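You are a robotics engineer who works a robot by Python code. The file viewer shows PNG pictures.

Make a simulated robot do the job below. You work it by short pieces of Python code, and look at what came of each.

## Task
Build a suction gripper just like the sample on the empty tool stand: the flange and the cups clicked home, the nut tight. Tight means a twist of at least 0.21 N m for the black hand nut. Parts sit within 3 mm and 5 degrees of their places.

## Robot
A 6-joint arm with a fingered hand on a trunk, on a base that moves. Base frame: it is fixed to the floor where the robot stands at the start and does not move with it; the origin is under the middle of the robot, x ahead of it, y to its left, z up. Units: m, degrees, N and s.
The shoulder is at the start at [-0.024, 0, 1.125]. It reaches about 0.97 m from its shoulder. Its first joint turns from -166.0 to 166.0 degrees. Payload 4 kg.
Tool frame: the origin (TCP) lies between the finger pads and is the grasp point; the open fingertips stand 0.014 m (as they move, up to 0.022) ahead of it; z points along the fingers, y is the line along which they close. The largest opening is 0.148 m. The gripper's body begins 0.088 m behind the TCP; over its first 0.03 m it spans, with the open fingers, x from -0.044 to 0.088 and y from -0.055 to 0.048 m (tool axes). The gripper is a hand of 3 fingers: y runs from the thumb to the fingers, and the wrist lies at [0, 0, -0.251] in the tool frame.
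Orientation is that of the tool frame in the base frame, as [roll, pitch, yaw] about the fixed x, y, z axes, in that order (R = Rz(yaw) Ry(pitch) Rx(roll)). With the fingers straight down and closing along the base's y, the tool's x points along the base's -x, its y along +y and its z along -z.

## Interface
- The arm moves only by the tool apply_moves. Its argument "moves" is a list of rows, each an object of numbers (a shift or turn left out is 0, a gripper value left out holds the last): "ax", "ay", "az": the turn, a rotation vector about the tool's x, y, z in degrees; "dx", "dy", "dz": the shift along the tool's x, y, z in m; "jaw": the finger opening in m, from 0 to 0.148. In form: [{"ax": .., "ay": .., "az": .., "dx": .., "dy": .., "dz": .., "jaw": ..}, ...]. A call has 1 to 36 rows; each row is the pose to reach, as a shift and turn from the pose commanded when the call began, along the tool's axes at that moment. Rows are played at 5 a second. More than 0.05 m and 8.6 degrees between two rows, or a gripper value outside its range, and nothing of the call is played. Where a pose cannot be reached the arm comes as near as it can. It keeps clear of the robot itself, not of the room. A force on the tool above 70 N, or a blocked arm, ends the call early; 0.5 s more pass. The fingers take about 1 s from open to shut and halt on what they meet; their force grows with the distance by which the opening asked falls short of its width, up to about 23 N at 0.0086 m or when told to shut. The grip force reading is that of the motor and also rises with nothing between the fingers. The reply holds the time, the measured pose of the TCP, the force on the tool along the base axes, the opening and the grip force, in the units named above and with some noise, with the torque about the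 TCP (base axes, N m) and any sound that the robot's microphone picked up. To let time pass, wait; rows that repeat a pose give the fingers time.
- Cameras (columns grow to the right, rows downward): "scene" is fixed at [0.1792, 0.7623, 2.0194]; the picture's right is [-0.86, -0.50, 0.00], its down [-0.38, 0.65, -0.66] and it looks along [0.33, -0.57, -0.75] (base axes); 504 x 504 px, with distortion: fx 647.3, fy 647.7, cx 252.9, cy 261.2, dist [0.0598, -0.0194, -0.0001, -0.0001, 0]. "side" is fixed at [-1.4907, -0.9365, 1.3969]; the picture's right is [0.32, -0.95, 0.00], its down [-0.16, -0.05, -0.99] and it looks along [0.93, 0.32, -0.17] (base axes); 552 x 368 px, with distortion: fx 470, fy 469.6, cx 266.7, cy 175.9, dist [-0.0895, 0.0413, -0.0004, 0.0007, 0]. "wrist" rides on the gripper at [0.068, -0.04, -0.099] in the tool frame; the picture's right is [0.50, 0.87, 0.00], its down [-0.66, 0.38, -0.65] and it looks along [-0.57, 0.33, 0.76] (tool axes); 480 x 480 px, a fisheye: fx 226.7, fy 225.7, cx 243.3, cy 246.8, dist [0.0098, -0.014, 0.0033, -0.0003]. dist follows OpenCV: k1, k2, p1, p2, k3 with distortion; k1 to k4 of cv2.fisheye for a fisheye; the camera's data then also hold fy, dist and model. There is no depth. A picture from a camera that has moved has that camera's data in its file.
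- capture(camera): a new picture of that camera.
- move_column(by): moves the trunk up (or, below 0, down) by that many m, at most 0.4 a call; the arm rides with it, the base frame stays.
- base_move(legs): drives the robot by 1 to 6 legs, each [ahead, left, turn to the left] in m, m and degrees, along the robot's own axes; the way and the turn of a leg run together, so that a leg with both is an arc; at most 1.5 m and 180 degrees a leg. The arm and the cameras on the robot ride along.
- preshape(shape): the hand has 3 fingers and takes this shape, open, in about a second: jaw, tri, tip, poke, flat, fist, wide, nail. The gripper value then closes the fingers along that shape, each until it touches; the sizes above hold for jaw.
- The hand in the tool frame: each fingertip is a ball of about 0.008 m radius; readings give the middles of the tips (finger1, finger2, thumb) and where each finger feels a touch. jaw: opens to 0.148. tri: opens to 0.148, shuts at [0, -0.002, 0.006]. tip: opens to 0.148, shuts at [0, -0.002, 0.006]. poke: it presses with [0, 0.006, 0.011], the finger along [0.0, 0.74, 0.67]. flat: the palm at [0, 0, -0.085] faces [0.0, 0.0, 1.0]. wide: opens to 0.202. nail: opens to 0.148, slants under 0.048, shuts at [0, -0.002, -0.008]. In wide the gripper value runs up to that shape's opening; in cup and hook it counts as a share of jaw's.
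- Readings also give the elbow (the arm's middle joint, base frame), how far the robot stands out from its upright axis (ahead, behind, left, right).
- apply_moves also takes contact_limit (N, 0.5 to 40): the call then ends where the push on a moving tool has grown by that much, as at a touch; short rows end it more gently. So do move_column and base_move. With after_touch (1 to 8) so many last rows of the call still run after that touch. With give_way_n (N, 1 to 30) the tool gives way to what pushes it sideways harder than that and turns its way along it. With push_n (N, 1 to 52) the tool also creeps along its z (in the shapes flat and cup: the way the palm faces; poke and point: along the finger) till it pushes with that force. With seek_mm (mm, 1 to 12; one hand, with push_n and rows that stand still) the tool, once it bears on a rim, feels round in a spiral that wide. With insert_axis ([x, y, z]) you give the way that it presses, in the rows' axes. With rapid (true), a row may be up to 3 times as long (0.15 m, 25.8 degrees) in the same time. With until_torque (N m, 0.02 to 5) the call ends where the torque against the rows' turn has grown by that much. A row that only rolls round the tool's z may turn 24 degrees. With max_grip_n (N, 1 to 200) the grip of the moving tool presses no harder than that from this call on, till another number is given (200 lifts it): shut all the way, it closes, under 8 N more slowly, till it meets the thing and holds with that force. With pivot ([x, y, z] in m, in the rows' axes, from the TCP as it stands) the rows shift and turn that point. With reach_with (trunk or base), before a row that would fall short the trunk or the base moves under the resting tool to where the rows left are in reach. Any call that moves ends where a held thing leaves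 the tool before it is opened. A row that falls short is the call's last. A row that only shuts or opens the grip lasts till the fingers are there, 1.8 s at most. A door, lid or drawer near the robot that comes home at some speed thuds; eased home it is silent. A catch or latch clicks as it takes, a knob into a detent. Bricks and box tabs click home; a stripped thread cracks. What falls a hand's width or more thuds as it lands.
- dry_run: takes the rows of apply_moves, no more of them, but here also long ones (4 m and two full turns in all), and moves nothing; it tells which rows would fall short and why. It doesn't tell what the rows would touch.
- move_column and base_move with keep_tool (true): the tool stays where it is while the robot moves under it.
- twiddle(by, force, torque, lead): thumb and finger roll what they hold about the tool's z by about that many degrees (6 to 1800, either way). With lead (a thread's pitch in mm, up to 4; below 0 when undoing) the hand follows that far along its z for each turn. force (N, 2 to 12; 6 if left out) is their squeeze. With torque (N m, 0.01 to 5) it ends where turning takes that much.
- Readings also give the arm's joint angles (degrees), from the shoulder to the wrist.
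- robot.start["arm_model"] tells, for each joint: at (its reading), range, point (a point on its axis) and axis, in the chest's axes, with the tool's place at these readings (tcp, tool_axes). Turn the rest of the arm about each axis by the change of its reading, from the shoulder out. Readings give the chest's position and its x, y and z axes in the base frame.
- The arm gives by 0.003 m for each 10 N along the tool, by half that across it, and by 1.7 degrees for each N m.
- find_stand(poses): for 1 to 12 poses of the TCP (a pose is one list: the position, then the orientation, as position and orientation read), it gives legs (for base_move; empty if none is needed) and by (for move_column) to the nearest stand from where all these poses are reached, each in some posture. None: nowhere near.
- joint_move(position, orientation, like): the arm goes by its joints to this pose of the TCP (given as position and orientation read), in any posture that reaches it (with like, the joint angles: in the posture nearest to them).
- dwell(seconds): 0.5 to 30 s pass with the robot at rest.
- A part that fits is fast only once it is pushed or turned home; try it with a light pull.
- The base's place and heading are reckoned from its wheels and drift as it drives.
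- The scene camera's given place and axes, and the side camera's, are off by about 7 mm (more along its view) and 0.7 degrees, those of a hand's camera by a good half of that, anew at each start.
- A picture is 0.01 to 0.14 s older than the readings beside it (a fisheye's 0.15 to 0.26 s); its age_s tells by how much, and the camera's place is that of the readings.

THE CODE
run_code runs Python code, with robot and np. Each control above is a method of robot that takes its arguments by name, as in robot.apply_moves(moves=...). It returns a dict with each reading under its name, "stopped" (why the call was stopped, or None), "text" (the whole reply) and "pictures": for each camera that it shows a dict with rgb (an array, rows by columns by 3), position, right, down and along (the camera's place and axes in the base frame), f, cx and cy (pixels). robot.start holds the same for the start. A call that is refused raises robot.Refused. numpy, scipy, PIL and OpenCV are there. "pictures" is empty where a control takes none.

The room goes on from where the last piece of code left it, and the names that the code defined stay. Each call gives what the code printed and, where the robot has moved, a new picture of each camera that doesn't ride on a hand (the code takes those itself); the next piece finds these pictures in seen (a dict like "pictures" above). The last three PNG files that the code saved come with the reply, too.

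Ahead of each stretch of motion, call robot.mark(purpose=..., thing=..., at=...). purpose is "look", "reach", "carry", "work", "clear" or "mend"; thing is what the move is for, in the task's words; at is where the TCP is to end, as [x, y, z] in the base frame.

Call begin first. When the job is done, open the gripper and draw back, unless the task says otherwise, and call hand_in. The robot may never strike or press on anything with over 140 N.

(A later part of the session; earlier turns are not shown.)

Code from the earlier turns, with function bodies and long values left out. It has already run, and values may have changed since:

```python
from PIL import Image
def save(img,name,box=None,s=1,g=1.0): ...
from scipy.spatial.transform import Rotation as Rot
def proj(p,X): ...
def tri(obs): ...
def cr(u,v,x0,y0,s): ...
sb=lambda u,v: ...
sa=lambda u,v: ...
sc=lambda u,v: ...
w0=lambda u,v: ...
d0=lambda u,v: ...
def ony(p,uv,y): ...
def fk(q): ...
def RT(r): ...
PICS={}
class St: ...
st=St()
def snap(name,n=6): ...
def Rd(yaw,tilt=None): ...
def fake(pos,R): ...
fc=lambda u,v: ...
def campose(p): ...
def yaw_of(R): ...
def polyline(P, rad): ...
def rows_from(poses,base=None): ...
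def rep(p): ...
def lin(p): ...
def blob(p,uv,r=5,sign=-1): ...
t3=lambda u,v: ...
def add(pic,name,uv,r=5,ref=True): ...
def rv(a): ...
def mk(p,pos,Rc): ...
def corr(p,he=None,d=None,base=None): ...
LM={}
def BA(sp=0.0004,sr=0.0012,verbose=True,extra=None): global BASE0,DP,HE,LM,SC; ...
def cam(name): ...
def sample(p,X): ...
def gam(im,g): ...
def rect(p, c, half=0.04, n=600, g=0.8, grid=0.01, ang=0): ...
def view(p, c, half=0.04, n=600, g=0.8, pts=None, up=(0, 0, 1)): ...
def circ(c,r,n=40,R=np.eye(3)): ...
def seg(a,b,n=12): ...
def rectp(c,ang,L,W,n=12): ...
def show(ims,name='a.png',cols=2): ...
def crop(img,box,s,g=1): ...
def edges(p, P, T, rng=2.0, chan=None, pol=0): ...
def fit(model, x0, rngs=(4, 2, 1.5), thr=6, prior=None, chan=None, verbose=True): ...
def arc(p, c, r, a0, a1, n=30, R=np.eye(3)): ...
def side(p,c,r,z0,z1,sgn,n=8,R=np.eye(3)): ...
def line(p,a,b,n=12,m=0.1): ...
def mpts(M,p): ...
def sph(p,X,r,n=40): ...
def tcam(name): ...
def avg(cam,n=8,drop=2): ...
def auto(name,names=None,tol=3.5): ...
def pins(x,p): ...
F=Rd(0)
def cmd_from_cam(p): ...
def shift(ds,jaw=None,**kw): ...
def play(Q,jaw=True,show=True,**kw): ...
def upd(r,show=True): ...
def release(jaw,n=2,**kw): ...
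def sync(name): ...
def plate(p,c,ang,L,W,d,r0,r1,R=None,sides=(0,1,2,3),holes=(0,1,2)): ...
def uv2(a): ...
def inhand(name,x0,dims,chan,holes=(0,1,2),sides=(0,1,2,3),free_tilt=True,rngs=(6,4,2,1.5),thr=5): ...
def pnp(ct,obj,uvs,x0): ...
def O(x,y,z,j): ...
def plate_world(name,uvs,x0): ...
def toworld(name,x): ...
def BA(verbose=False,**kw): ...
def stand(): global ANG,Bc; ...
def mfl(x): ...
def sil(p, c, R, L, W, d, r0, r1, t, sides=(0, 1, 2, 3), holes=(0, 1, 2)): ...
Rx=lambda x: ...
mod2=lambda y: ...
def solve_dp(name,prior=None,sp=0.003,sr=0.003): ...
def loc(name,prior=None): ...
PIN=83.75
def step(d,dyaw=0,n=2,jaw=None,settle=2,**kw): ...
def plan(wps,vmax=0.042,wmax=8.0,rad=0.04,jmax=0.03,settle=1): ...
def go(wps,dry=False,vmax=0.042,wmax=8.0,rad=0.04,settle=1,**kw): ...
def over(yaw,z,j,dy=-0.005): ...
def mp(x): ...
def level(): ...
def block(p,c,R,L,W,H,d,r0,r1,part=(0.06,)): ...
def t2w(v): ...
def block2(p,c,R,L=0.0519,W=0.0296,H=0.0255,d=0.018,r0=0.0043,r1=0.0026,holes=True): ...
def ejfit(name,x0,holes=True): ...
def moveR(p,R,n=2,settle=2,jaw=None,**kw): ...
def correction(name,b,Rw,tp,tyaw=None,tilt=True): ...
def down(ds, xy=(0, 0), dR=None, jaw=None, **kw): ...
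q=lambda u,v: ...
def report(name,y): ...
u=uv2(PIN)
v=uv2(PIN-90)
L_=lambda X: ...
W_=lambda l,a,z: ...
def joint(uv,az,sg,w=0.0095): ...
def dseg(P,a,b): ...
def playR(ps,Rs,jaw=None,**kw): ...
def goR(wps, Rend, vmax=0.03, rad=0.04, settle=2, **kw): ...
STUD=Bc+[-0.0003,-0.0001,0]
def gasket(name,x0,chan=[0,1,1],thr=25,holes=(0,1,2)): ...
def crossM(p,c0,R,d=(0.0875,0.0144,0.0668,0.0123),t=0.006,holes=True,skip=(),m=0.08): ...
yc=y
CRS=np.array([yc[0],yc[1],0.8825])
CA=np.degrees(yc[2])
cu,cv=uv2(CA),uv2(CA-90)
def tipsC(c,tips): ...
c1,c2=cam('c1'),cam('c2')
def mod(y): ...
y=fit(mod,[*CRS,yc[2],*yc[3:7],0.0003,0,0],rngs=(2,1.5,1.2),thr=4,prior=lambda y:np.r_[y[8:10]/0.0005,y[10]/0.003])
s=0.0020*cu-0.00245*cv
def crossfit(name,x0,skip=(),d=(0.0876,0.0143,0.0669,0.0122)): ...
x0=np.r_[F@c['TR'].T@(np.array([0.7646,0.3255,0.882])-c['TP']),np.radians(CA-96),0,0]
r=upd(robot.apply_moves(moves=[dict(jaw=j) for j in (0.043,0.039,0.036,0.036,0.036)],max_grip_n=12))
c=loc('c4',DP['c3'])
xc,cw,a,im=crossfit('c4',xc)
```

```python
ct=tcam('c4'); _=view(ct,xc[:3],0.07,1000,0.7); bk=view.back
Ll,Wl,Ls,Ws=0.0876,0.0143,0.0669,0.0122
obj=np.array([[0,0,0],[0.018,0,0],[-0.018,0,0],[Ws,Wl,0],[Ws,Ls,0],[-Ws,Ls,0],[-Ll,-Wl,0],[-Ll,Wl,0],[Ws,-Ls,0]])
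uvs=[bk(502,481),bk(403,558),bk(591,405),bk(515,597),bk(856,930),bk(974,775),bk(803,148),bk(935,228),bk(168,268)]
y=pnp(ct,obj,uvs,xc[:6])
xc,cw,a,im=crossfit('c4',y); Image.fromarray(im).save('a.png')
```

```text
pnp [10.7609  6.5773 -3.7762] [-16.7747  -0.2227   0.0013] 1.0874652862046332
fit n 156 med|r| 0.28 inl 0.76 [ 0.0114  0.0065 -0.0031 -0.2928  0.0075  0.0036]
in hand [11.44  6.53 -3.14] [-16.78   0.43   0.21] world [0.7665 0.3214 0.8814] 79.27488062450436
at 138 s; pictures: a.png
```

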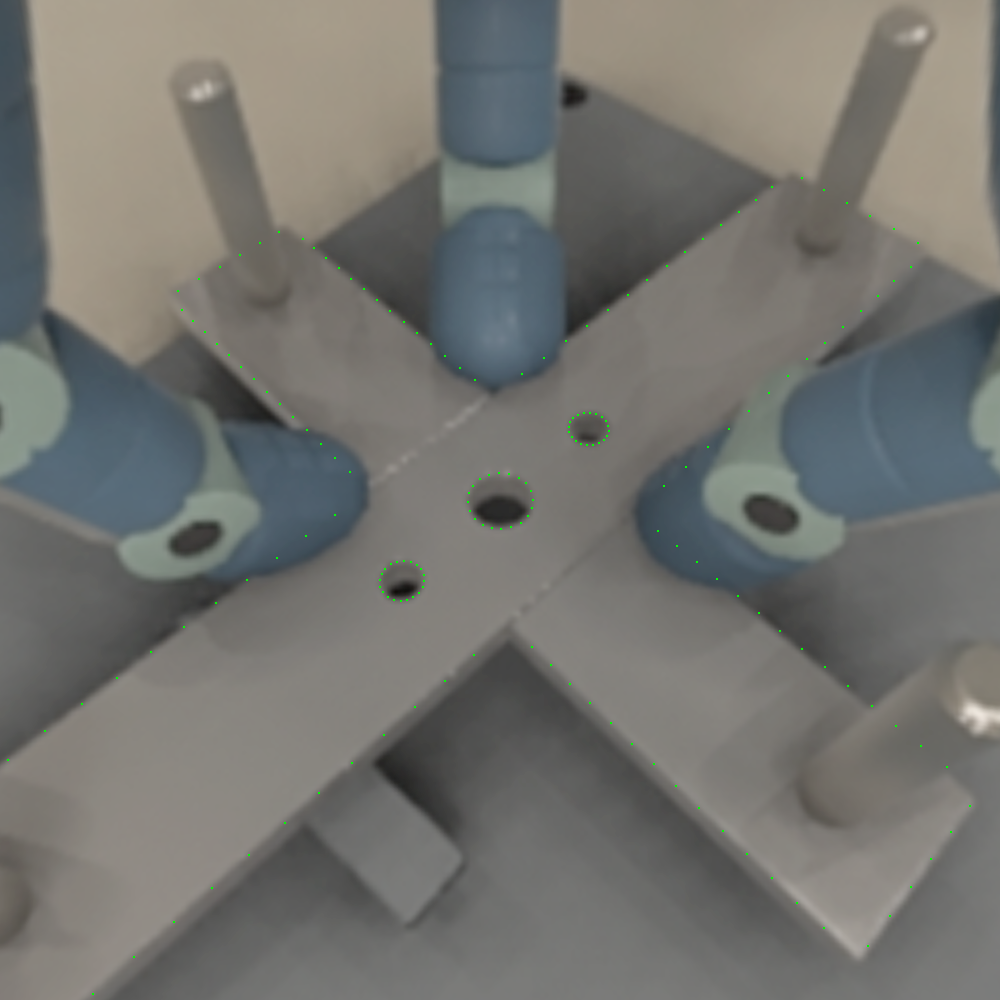

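```python
robot.mark(purpose='carry',thing='cross',at=[0.634,-0.031,0.957])
r=down([-0.001,-0.003,-0.006,-0.009,-0.011,-0.011,-0.011])
print(r['fingertips'])
p=snap('c5'); c=loc('c5',DP['c3'])
xc,cw,a,im=crossfit('c5',xc); Image.fromarray(im).save('a.png')
```

```text
clock 140.0 | positi [0.7725, 0.3112, 0.8978] | orient [-179.9, -0.3, 95.9] | force [1.1, 0.8, -1.4] | moment [-0.03, -0.02, -0.01] | grippe 0.0409 | finger 11.9
    {'mean force': [0.23, -0.09, -1.24], 'touch': [[0.0226, 0.0115, 0.0065], [-0.0087, 0.0006, 0.0054], [0.0018, -0.0272, 0.0043]]}
[[0.0251, 0.0142, 0.006], [-0.0108, 0.0071, 0.0008], [0.0, -0.0313, 0.0061]]
loc c5 ['Uc', 'Ud'] maxres 0.03 DP [2.  0.7 0.5] sd [0.2  0.34 0.25] TP [0.7741 0.3116 0.896 ] rpy [-179.84   -0.21   96.02]
fit n 124 med|r| 0.54 inl 0.47 [ 0.0127  0.008  -0.0035 -0.2638  0.0108 -0.0066]
in hand [12.71  8.02 -3.49] [-15.12   0.62  -0.38] world [0.7648 0.3235 0.8926] 80.90390827623585
at 140 s; pictures: scene, side, a.png
```

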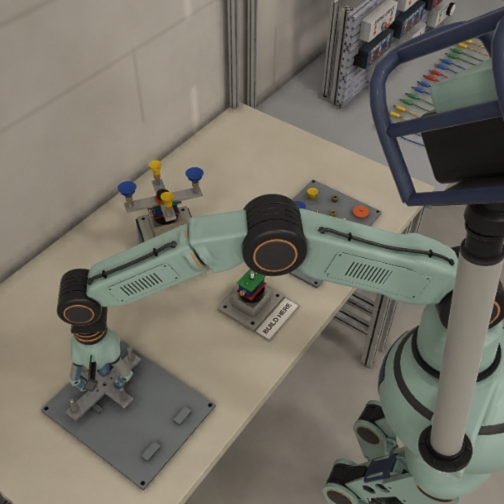

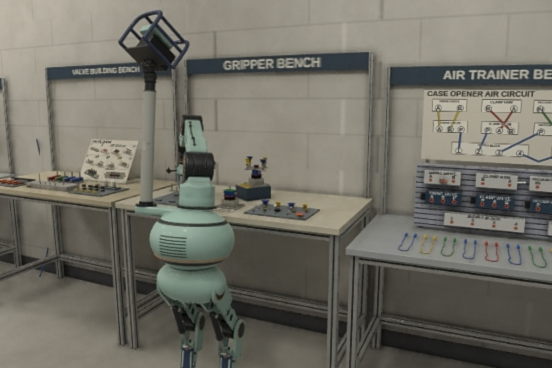

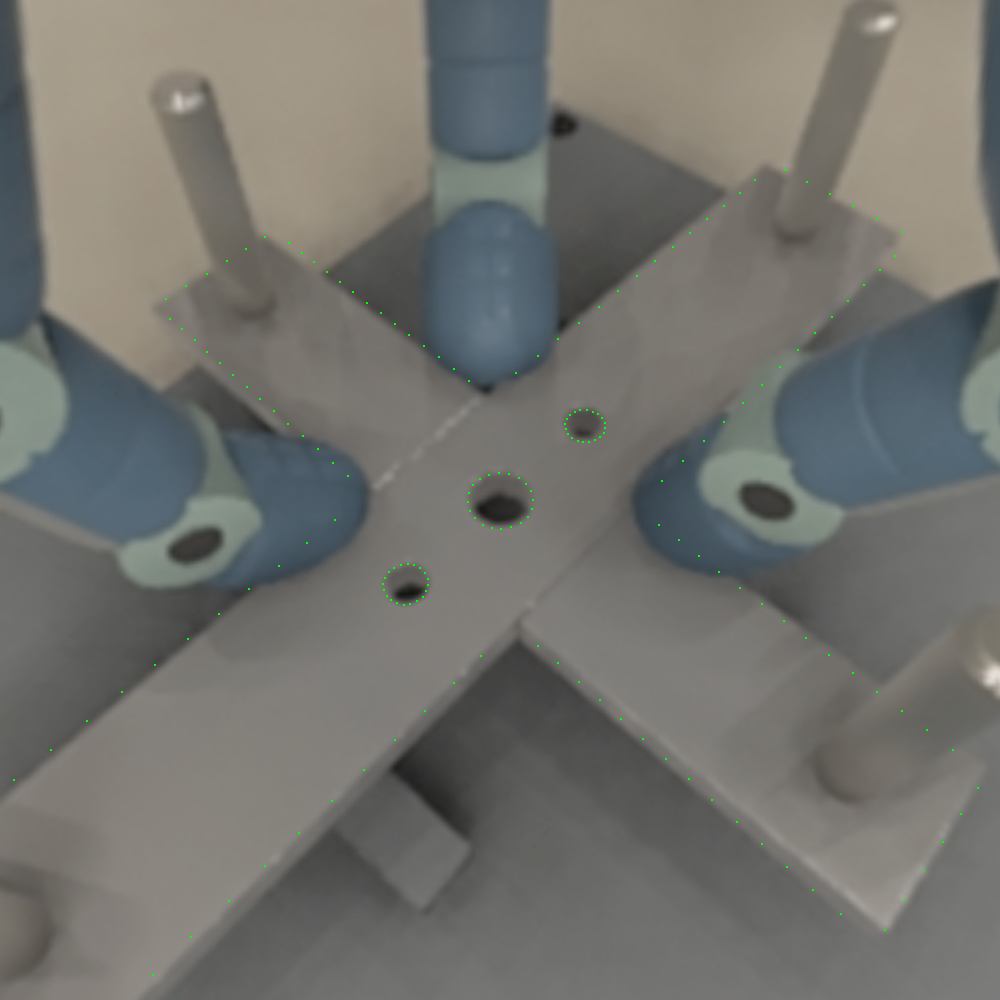

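```python
ct=tcam('c5'); _=view(ct,xc[:3],0.07,1000,0.7); bk=view.back
uvs=[bk(501,500),bk(406,585),bk(584,424),bk(521,620),bk(886,918),bk(982,765),bk(768,165),bk(897,237),bk(152,308)]
y=pnp(ct,obj,uvs,xc[:6])
xc,cw,a,im=crossfit('c5',y); Image.fromarray(im).save('a.png')
p=snap('c5b'); DP['c5b']=DP['c5']
xc2,cw,a,im=crossfit('c5b',xc)
print(np.abs(PICS['c5']['rgb'].astype(float)-p['rgb']).mean(2).max())
```

```text
pnp [11.8527  8.0466 -4.4684] [-13.7301  -0.0144  -0.9577] 1.9802981451214805
fit n 162 med|r| 0.3 inl 0.73 [ 0.0124  0.0078 -0.0038 -0.245   0.0202 -0.0149]
in hand [12.35  7.84 -3.83] [-14.04   1.16  -0.86] world [0.765  0.3231 0.8923] 81.98250234836384
fit n 164 med|r| 0.3 inl 0.71 [ 0.0124  0.0078 -0.0038 -0.2451  0.0213 -0.0148]
in hand [12.35  7.83 -3.83] [-14.04   1.22  -0.85] world [0.765  0.3231 0.8923] 81.97754624603249
3.6666666666666665
at 140 s; pictures: a.png
```

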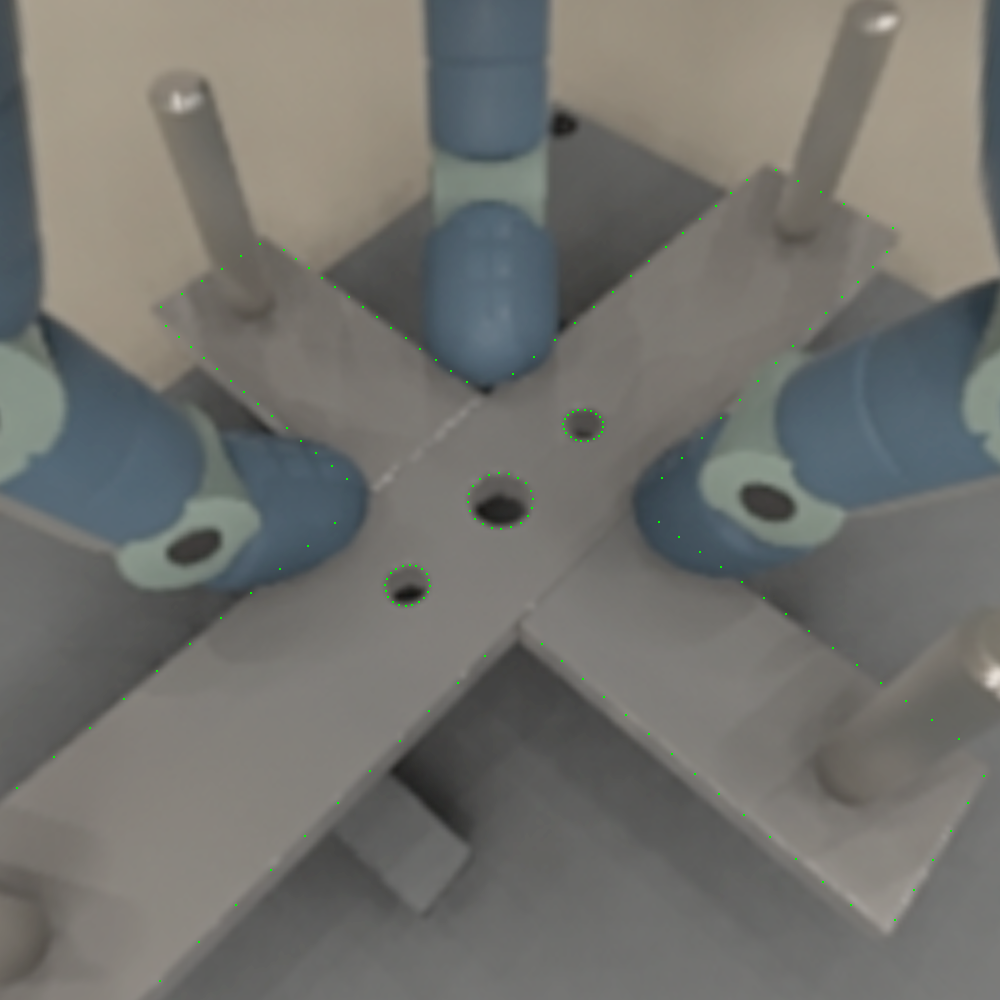

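```python
def handfor(x,tp,ang):
    Rp=rv([0,0,np.radians(ang)]); Rh=Rp@(F@Rx(x)).T
    return np.array(tp)-Rh@F@x[:3],Rh
ph,Rh=handfor(xc,[*STUD[:2],0.9825],PIN); ph=ph+[0.001,0,0.001]
print(ph,Rot.from_matrix(Rh).as_euler('xyz',degrees=True))
p0=st.cmd[0]
r=goR([np.r_[p0[:2],0.945],[0.70,0.17,1.008],np.r_[ph[:2]+[0.003,0.01],1.008],ph],Rh,vmax=0.028,rad=0.04,settle=3)
print(r['fingertips'])
p=snap('c6'); c=loc('c6')
xc,cw,a,im=crossfit('c6',xc); Image.fromarray(im).save('a.png'); save(p['rgb'],'b.png',s=2,g=0.8)
```

```text
[ 0.6357 -0.0301  0.9877] [178.8405   0.8561  97.7797]
clock 144.3 | positi [0.6364, -0.0312, 0.9881] | orient [179.0, 0.5, 98.1] | force [-0.7, 0.3, -0.5] | moment [0.0, 0.04, -0.02] | grippe 0.0414 | finger 12.1
    {'mean force': [-0.52, -0.13, -0.93], 'touch': [[0.0231, 0.0122, 0.0058], [-0.0103, 0.0003, 0.005], [0.0025, -0.0275, 0.005]]}
[[0.0251, 0.0142, 0.006], [-0.0127, 0.0064, 0.0007], [0.0, -0.0313, 0.0061]]
loc c6 ['Bb', 'Sa', 'T4'] maxres 0.09 DP [ 0.9 -0.6  0.1] sd [0.23 0.32 0.32] TP [ 0.6365 -0.0303  0.9868] rpy [178.67   0.59  98.11]
fit n 142 med|r| 0.29 inl 0.67 [ 0.0124  0.0079 -0.004  -0.2404  0.0271 -0.0098]
in hand [12.35  7.89 -3.99] [-13.77   1.55  -0.56] world [ 0.6271 -0.0192  0.9825] 84.33226860264372
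at 144 s; pictures: scene, side, a.png, b.png
```

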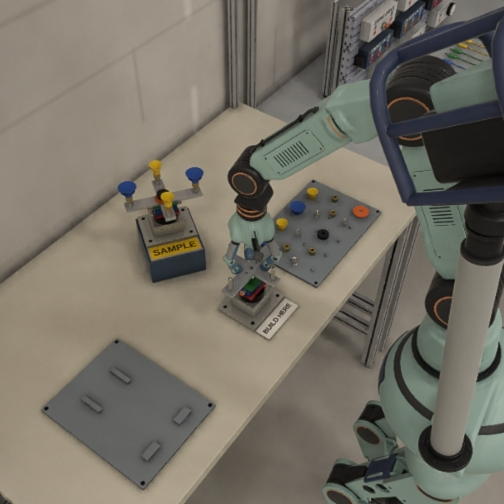

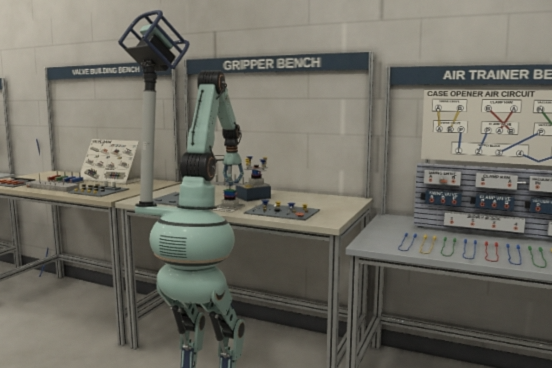

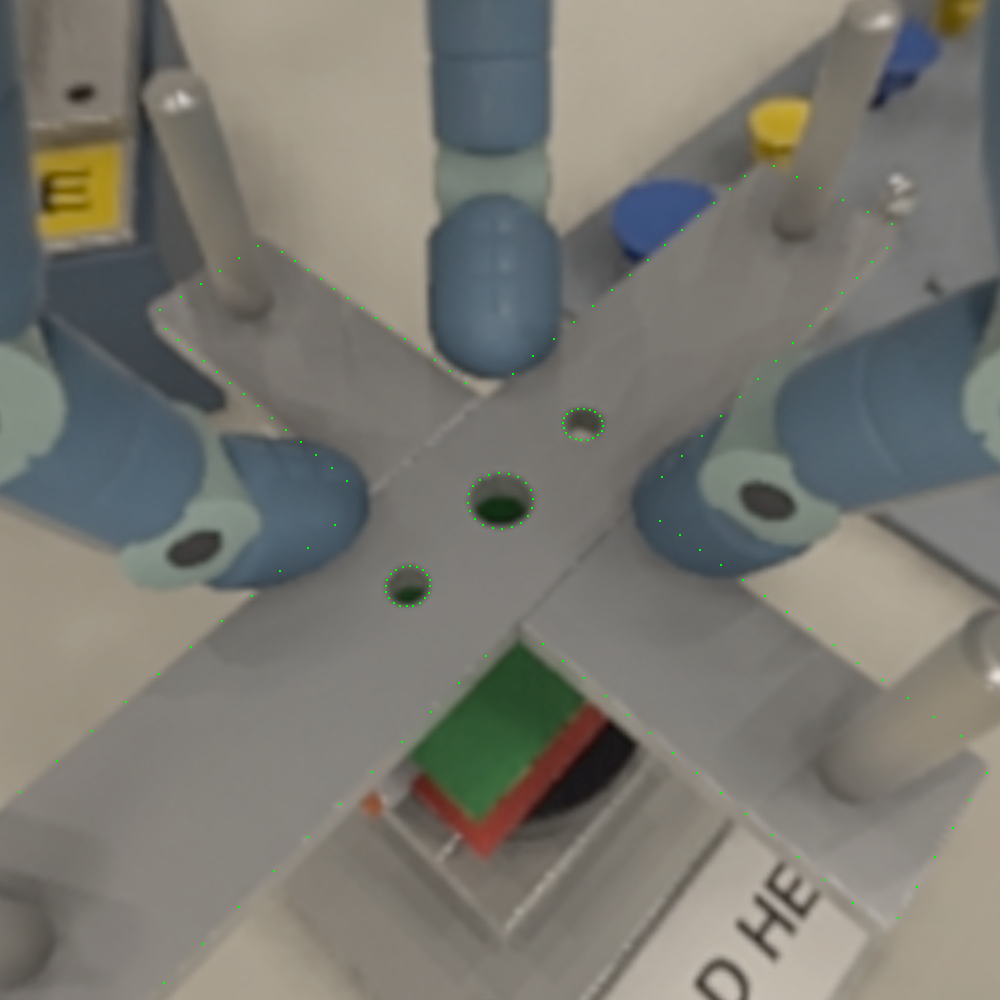

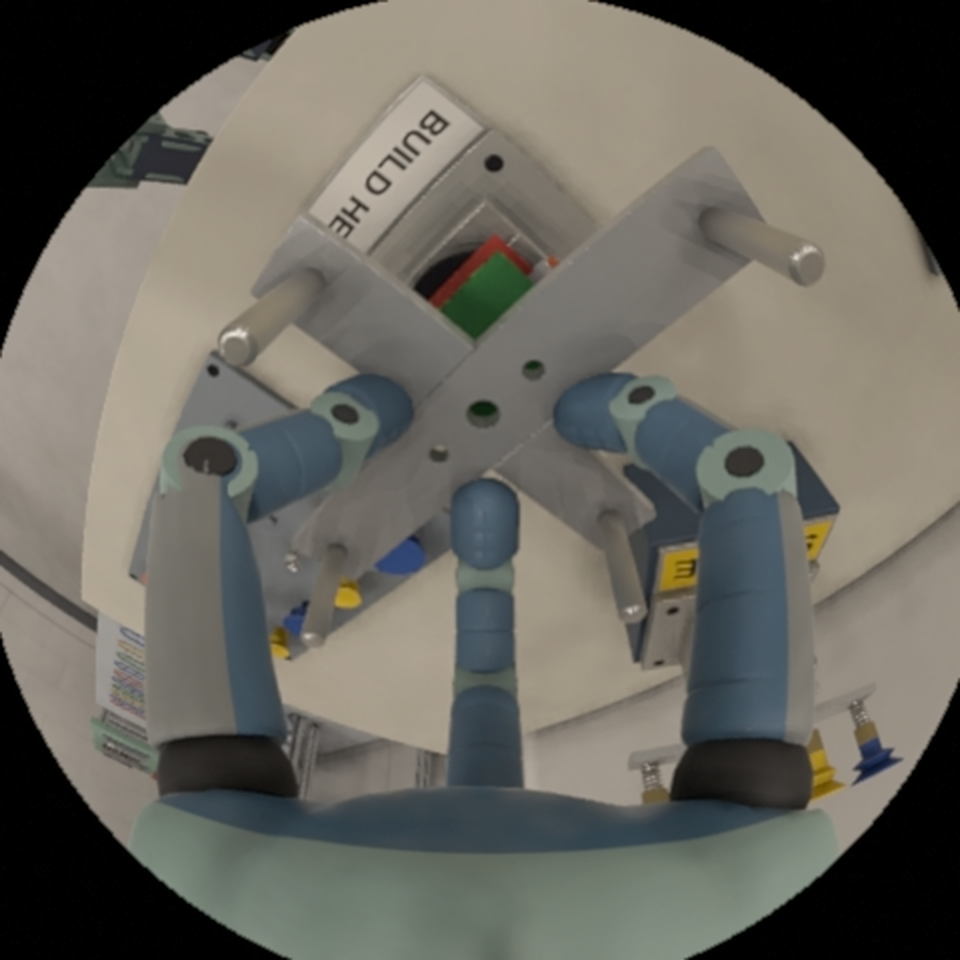

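```python
cg=cam('g21')
mod=lambda y:sil(cg,[y[0],y[1],0.9485],rv([0,0,y[2]]),y[3],y[4],0.018,0.0046,0.00296,0.002,holes=())
yg=fit(mod,[*STUD[:2],np.radians(PIN),0.05755,0.040],rngs=(2,1.5),chan=[0,1,1],thr=25); print(np.degrees(yg[2]),(yg[:2]-STUD[:2])*1e3)
# stud in that same picture
ms=lambda y:[side(cg,y[:2],0.004,0.953,0.968,s,10) for s in (1,-1)]+[arc(cg,[y[0],y[1],0.9707],0.0033,0,345,20)]
im1=view(cg,[*STUD[:2],0.955],0.04,700,0.7,np.vstack([mpts(mod(yg),cg),mpts(ms(STUD),cg)]))
c=cam('c6')
M=sil(c,[yg[0],yg[1],0.9485],rv([0,0,yg[2]]),yg[3],yg[4],0.018,0.0046,0.00296,0.002,holes=())
cor=np.array([yg[0],yg[1],0.9485])+0.028*u-0.02*v
im2=view(c,cor,0.025,700,0.7,mpts(M,c))
im3=view(c,LM['Bb'],0.015,700,0.7,circ(LM['Bb'],0.0036)); im4=view(c,LM['Sa'],0.04,700,0.7,np.vstack([circ(LM[k],0.0036) for k in ('Sa','Sb','Sc','Sd')]))
show([im1,im2,im3,im4])
```

```text
fit n 48 med|r| 0.08 inl 0.98 [ 0.6257 -0.0189  1.4733  0.0581  0.0402]
84.41247348674482 [0.3852 0.0956]
at 144 s; pictures: a.png
```

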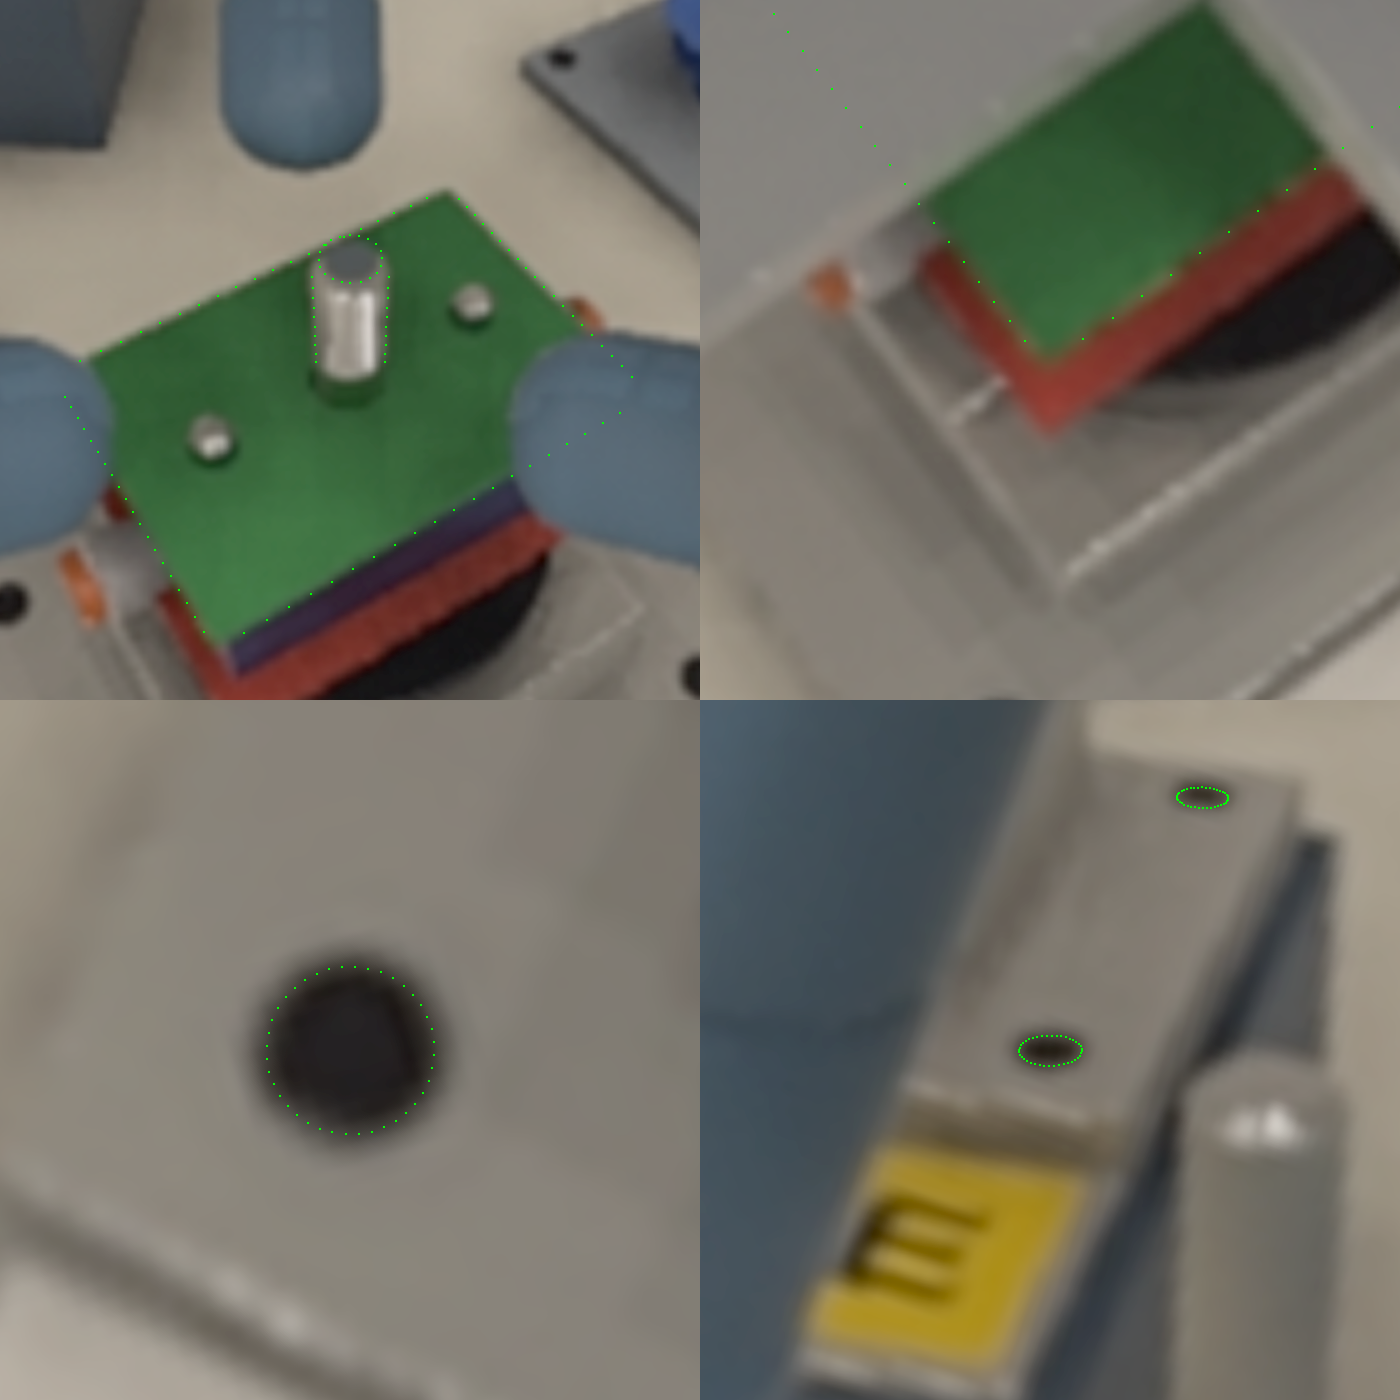

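```python
Rw=c['TR']@F@Rx(xc); print(Rw[:,2])
pn,Rn=correction('c6',cw,Rw,[*STUD[:2],0.978],PIN)
r=moveR(pn,Rn,n=3,settle=3)
p=snap('c7'); c=loc('c7')
xc,cw,a,im=crossfit('c7',xc); Rw=c['TR']@F@Rx(xc); print('need',(STUD-cw)[:2]*1e3,Rw[:,2])
M=sil(c,[yg[0],yg[1],0.9485],rv([0,0,yg[2]]),yg[3],yg[4],0.018,0.0046,0.00296,0.002,holes=())
show([view(c,cw,0.02,700,0.7,np.vstack([circ([*STUD[:2],0.9707],0.0033),circ(cw,0.0046)])),view(c,cor,0.025,700,0.7,mpts(M,c))])
```

```text
[0.0038 0.001  1.    ]
clock 145.6 | positi [0.6345, -0.0307, 0.9836] | orient [178.9, 0.5, 97.6] | force [-0.2, 0.2, -2.1] | moment [0.0, -0.01, 0.03] | grippe 0.0414 | finger 11.9
    {'mean force': [0.19, 0.23, -1.43], 'touch': [[0.0229, 0.0118, 0.006], [-0.0111, 0.001, 0.0053], [0.002, -0.0276, 0.0051]]}
loc c7 ['Bb', 'Sa', 'T4'] maxres 0.05 DP [-0.9 -0.4 -0.5] sd [0.21 0.29 0.3 ] TP [ 0.6345 -0.0303  0.9825] rpy [178.68   0.48  97.61]
fit n 140 med|r| 0.26 inl 0.76 [ 0.0121  0.008  -0.0039 -0.2342  0.0244 -0.018 ]
in hand [12.12  7.96 -3.93] [-13.42   1.4   -1.03] world [ 0.6251 -0.0194  0.9783] 84.18611263588407
need [0.1992 0.3675] [ 0.0027 -0.0093  1.    ]
at 146 s; pictures: scene, side, a.png
```

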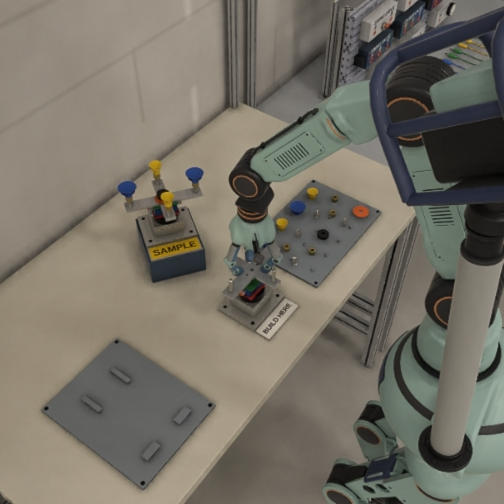

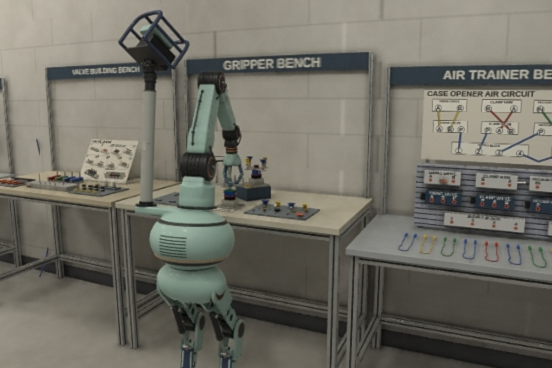

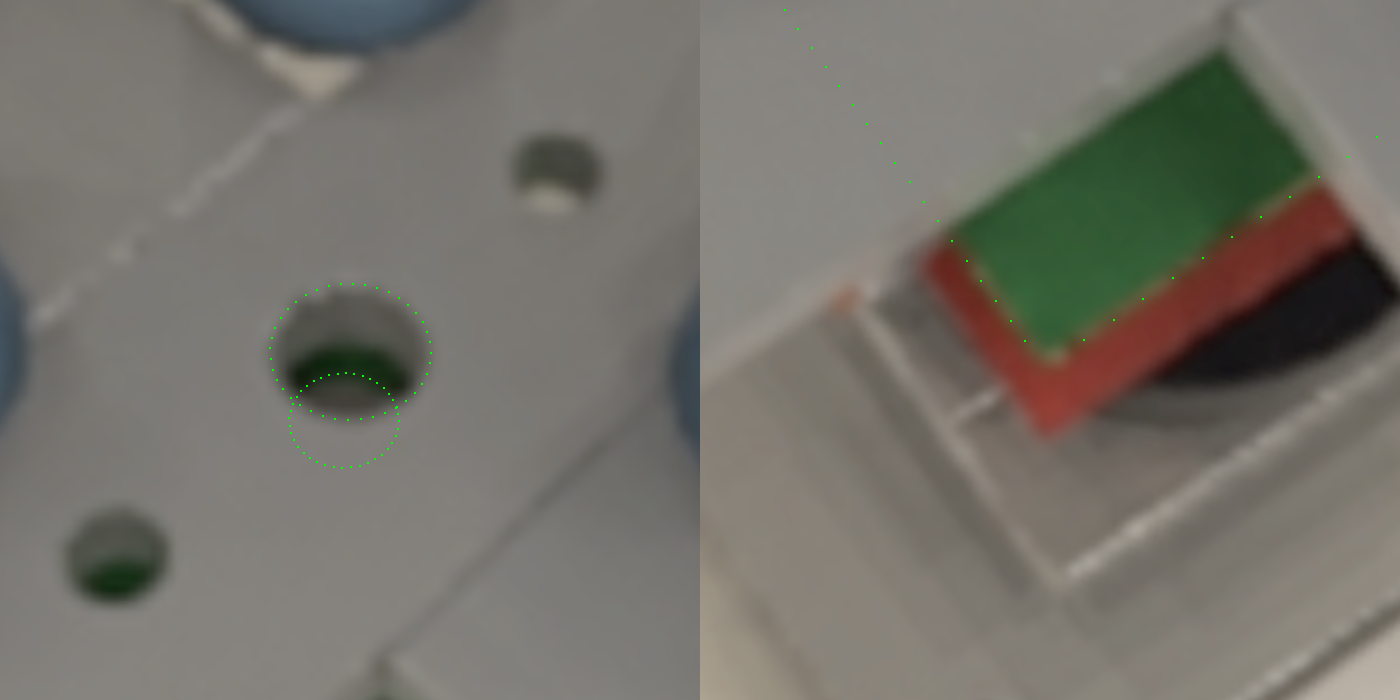

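```python
dR=rv([0,0,np.radians(-0.25)])
r=down([0.0005,0.001,0.002,0.003,0.004,0.006,0.008,0.010,0.012,0.014,0.016,0.017,0.018,0.019,0.0195,0.0195],xy=(0.0002,0.0004),dR=dR,contact_limit=2.5)
p=snap('c8'); c=loc('c8')
xc,cw,a,im=crossfit('c8',xc); Rw=c['TR']@F@Rx(xc); print('need',(STUD-cw)[:2]*1e3,Rw[:,2])
Image.fromarray(view(c,cw,0.04,900,0.7)).save('a.png')
```

```text
clock 149.1 | positi [0.6345, -0.0308, 0.9637] | orient [178.9, 0.6, 97.1] | force [-0.1, 0.3, -0.9] | moment [-0.05, -0.01, -0.03] | grippe 0.0416 | finger 12.1
    {'touch': [[0.0226, 0.0124, 0.0063], [-0.0118, 0.0015, 0.0049], [0.0017, -0.0273, 0.0057]]}
loc c8 ['Bb', 'Sa', 'T4'] maxres 0.08 DP [ 0.2  0.1 -1.2] sd [0.18 0.23 0.29] TP [ 0.6349 -0.0297  0.9633] rpy [178.66   0.59  97.2 ]
fit n 142 med|r| 0.33 inl 0.63 [ 0.0121  0.0078 -0.0041 -0.2315  0.0114 -0.0175]
in hand [12.12  7.81 -4.1 ] [-13.27   0.65  -1.  ] world [ 0.6257 -0.0187  0.9589] 83.93263177555042
need [-0.4486 -0.2825] [-0.0111 -0.0086  0.9999]
at 149 s; pictures: scene, side, a.png
```

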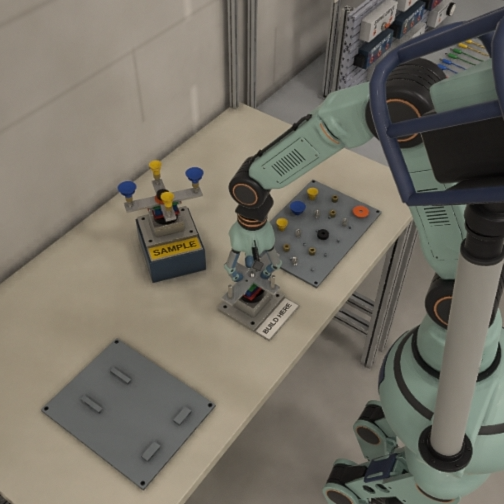

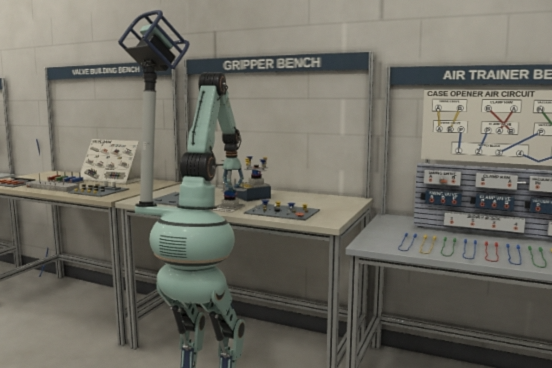

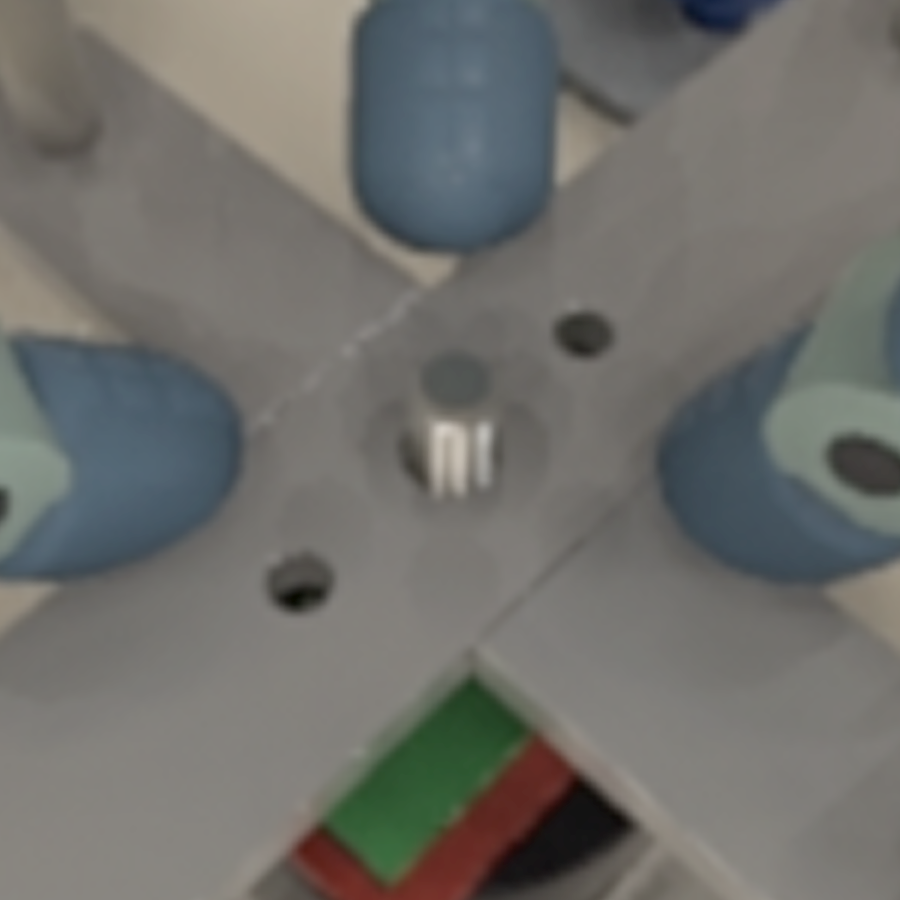

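```python
robot.mark(purpose='clear',thing='cross',at=[0.635,-0.03,1.04])
r=upd(robot.apply_moves(moves=[dict(jaw=j) for j in (0.048,0.054,0.060,0.064,0.064)])); st.jaw=0.064
print(r['fingertips'])
p=snap('c9'); c=loc('c9')
x0=xc.copy(); x0[2]-=0.0044
xc,cw,a,im=crossfit('c9',x0); Rw=c['TR']@F@Rx(xc); print('need',(STUD-cw)[:2]*1e3,Rw[:,2])
Image.fromarray(im).save('a.png')
```

```text
clock 151.1 | positi [0.6346, -0.0308, 0.9635] | orient [178.9, 0.6, 97.1] | force [-0.2, 0.7, -0.5] | moment [-0.01, 0.03, -0.05] | grippe 0.0634 | finger 0.0
    {'mean force': [0.15, -0.34, -0.35]}
[[0.0349, 0.0199, 0.0058], [-0.0355, 0.0196, 0.0056], [0.0, -0.0396, 0.0054]]
loc c9 ['Bb', 'Sa', 'T4'] maxres 0.07 DP [ 0.1 -0.2 -1.4] sd [0.17 0.25 0.3 ] TP [ 0.6349 -0.03    0.963 ] rpy [178.71   0.47  97.12]
fit n 138 med|r| 0.2 inl 0.79 [ 0.0124  0.0082 -0.0087 -0.2415  0.0364 -0.0088]
in hand [12.37  8.21 -8.72] [-13.84   2.08  -0.5 ] world [ 0.6254 -0.0188  0.954 ] 83.28658804554831
need [-0.1428 -0.2398] [0.0138 0.0012 0.9999]
at 151 s; pictures: scene, side, a.png
```

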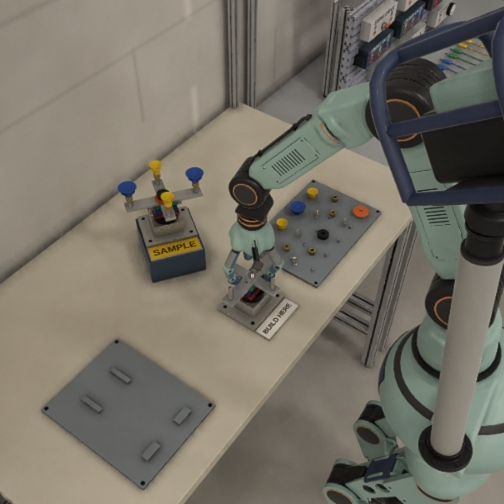

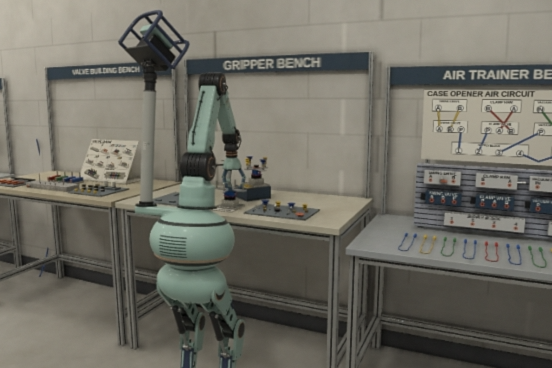

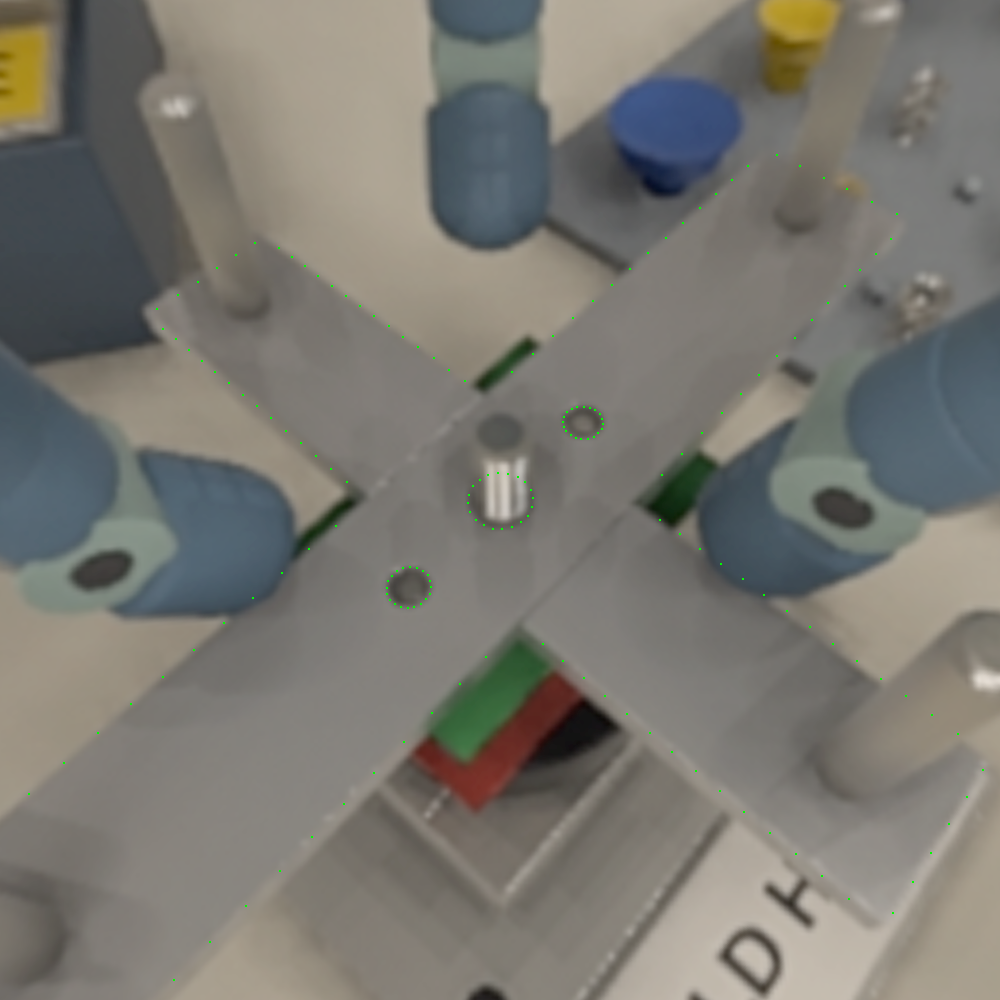

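```python
TC=np.array([0.606,-0.298,0.875])
for n in PICS:
    if n=='S0': continue
    cc=cam(n); uv=proj(cc,LM['wash']); D=np.linalg.norm(LM['wash']-cc['position'])
    if np.hypot(uv[0]-243,uv[1]-247)<235 and D<0.42: print(n,uv.round(0),D.round(3),cc['position'])
Image.fromarray(rect(cam('w1'),TC,0.17,1200,0.7,grid=0.02)).save('a.png')
show([view(cam('w1'),LM['wash'],0.04,600,0.7),view(cam('w2'),LM['wash'],0.04,600,0.7),view(cam('w0'),LM['wash'],0.04,600,0.7),view(cam('S0'),LM['wash'],0.04,600,0.7)],'b.png')
```

```text
w1 [164.  58.] 0.316 [ 0.5189 -0.2977  1.1758]
e1 [368. 245.] 0.23 [ 0.3828 -0.5016  1.0268]
e2 [390. 281.] 0.203 [ 0.3833 -0.5018  0.9794]
at 151 s; pictures: a.png, b.png
```

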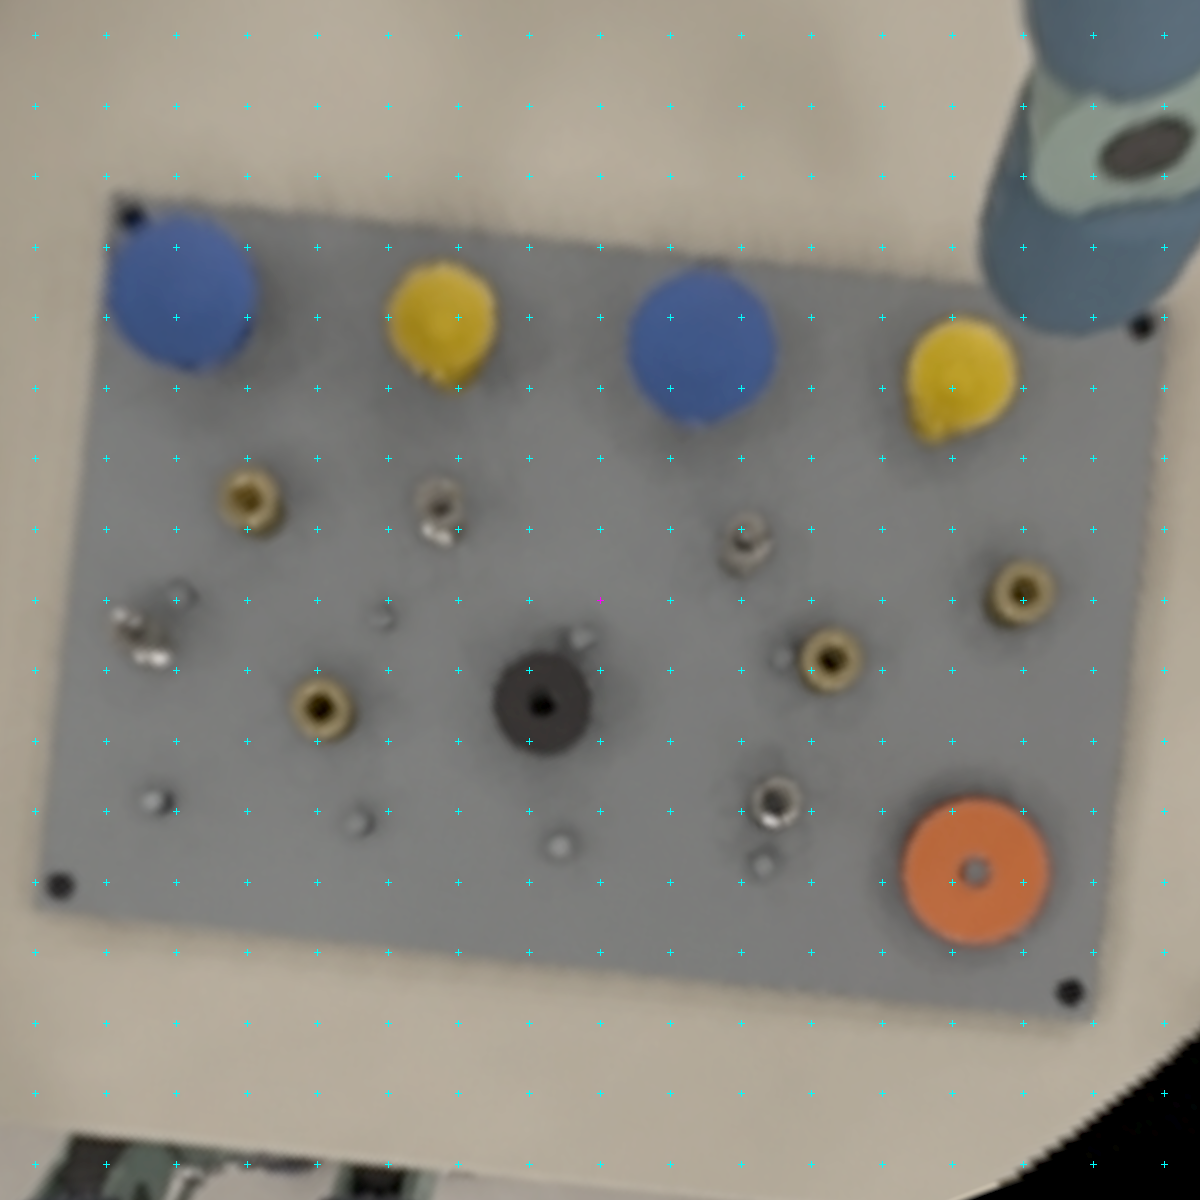

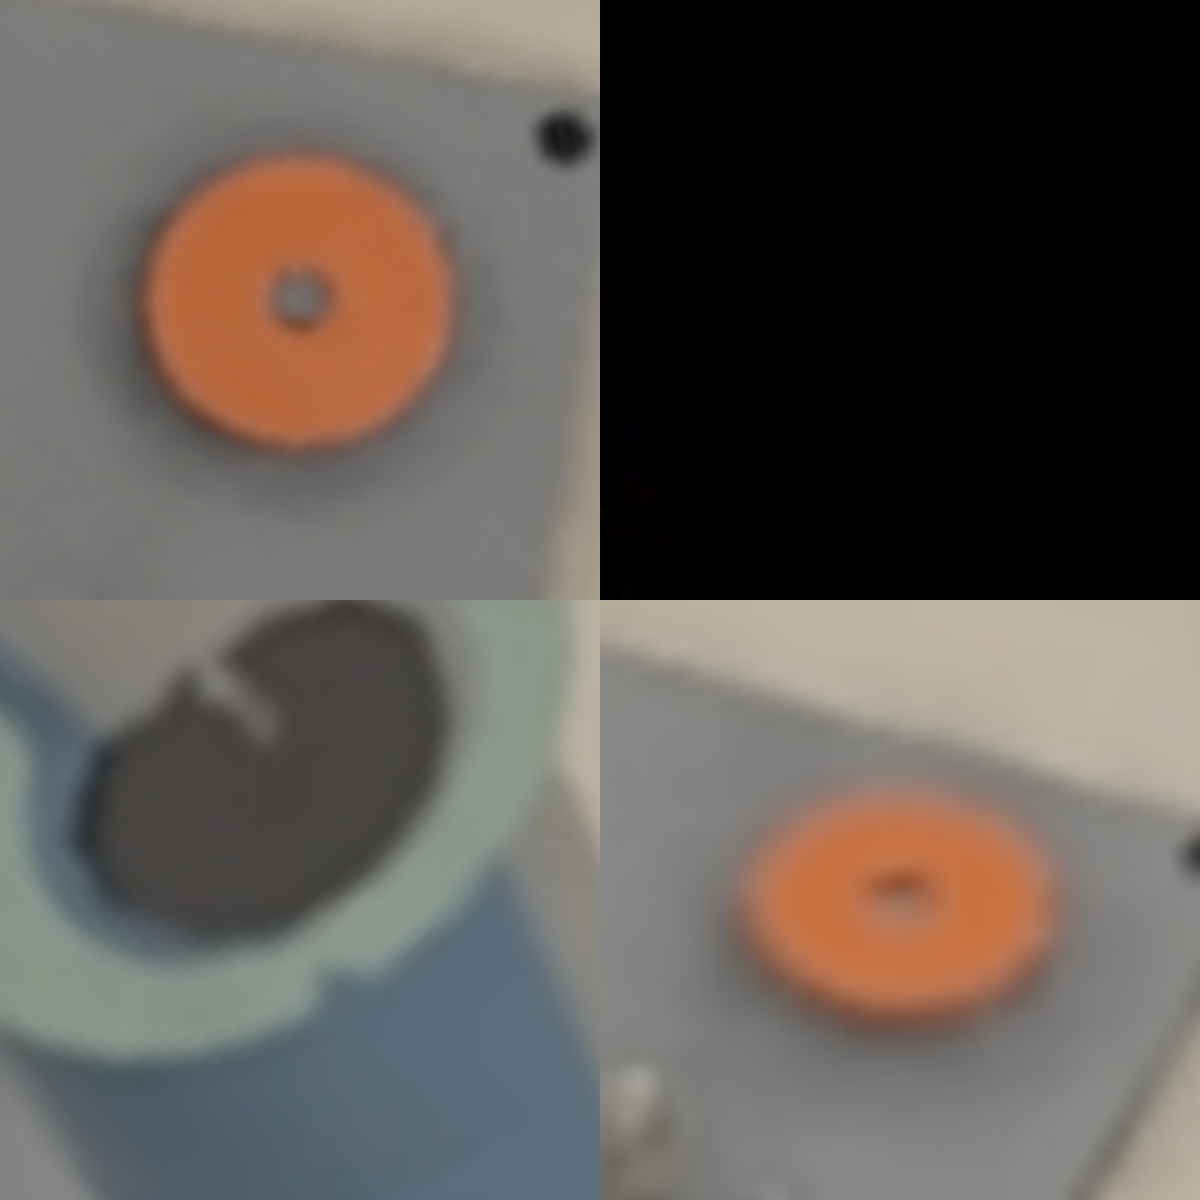

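```python
show([view(cam('e1'),LM['wash'],0.04,700,0.7),view(cam('e2'),LM['wash'],0.04,700,0.7),view(cam('e1'),[0.6,-0.33,0.878],0.1,700,0.7),view(cam('e2'),[0.6,-0.33,0.878],0.1,700,0.7)],'a.png')
```

```text
at 151 s; pictures: a.png
```

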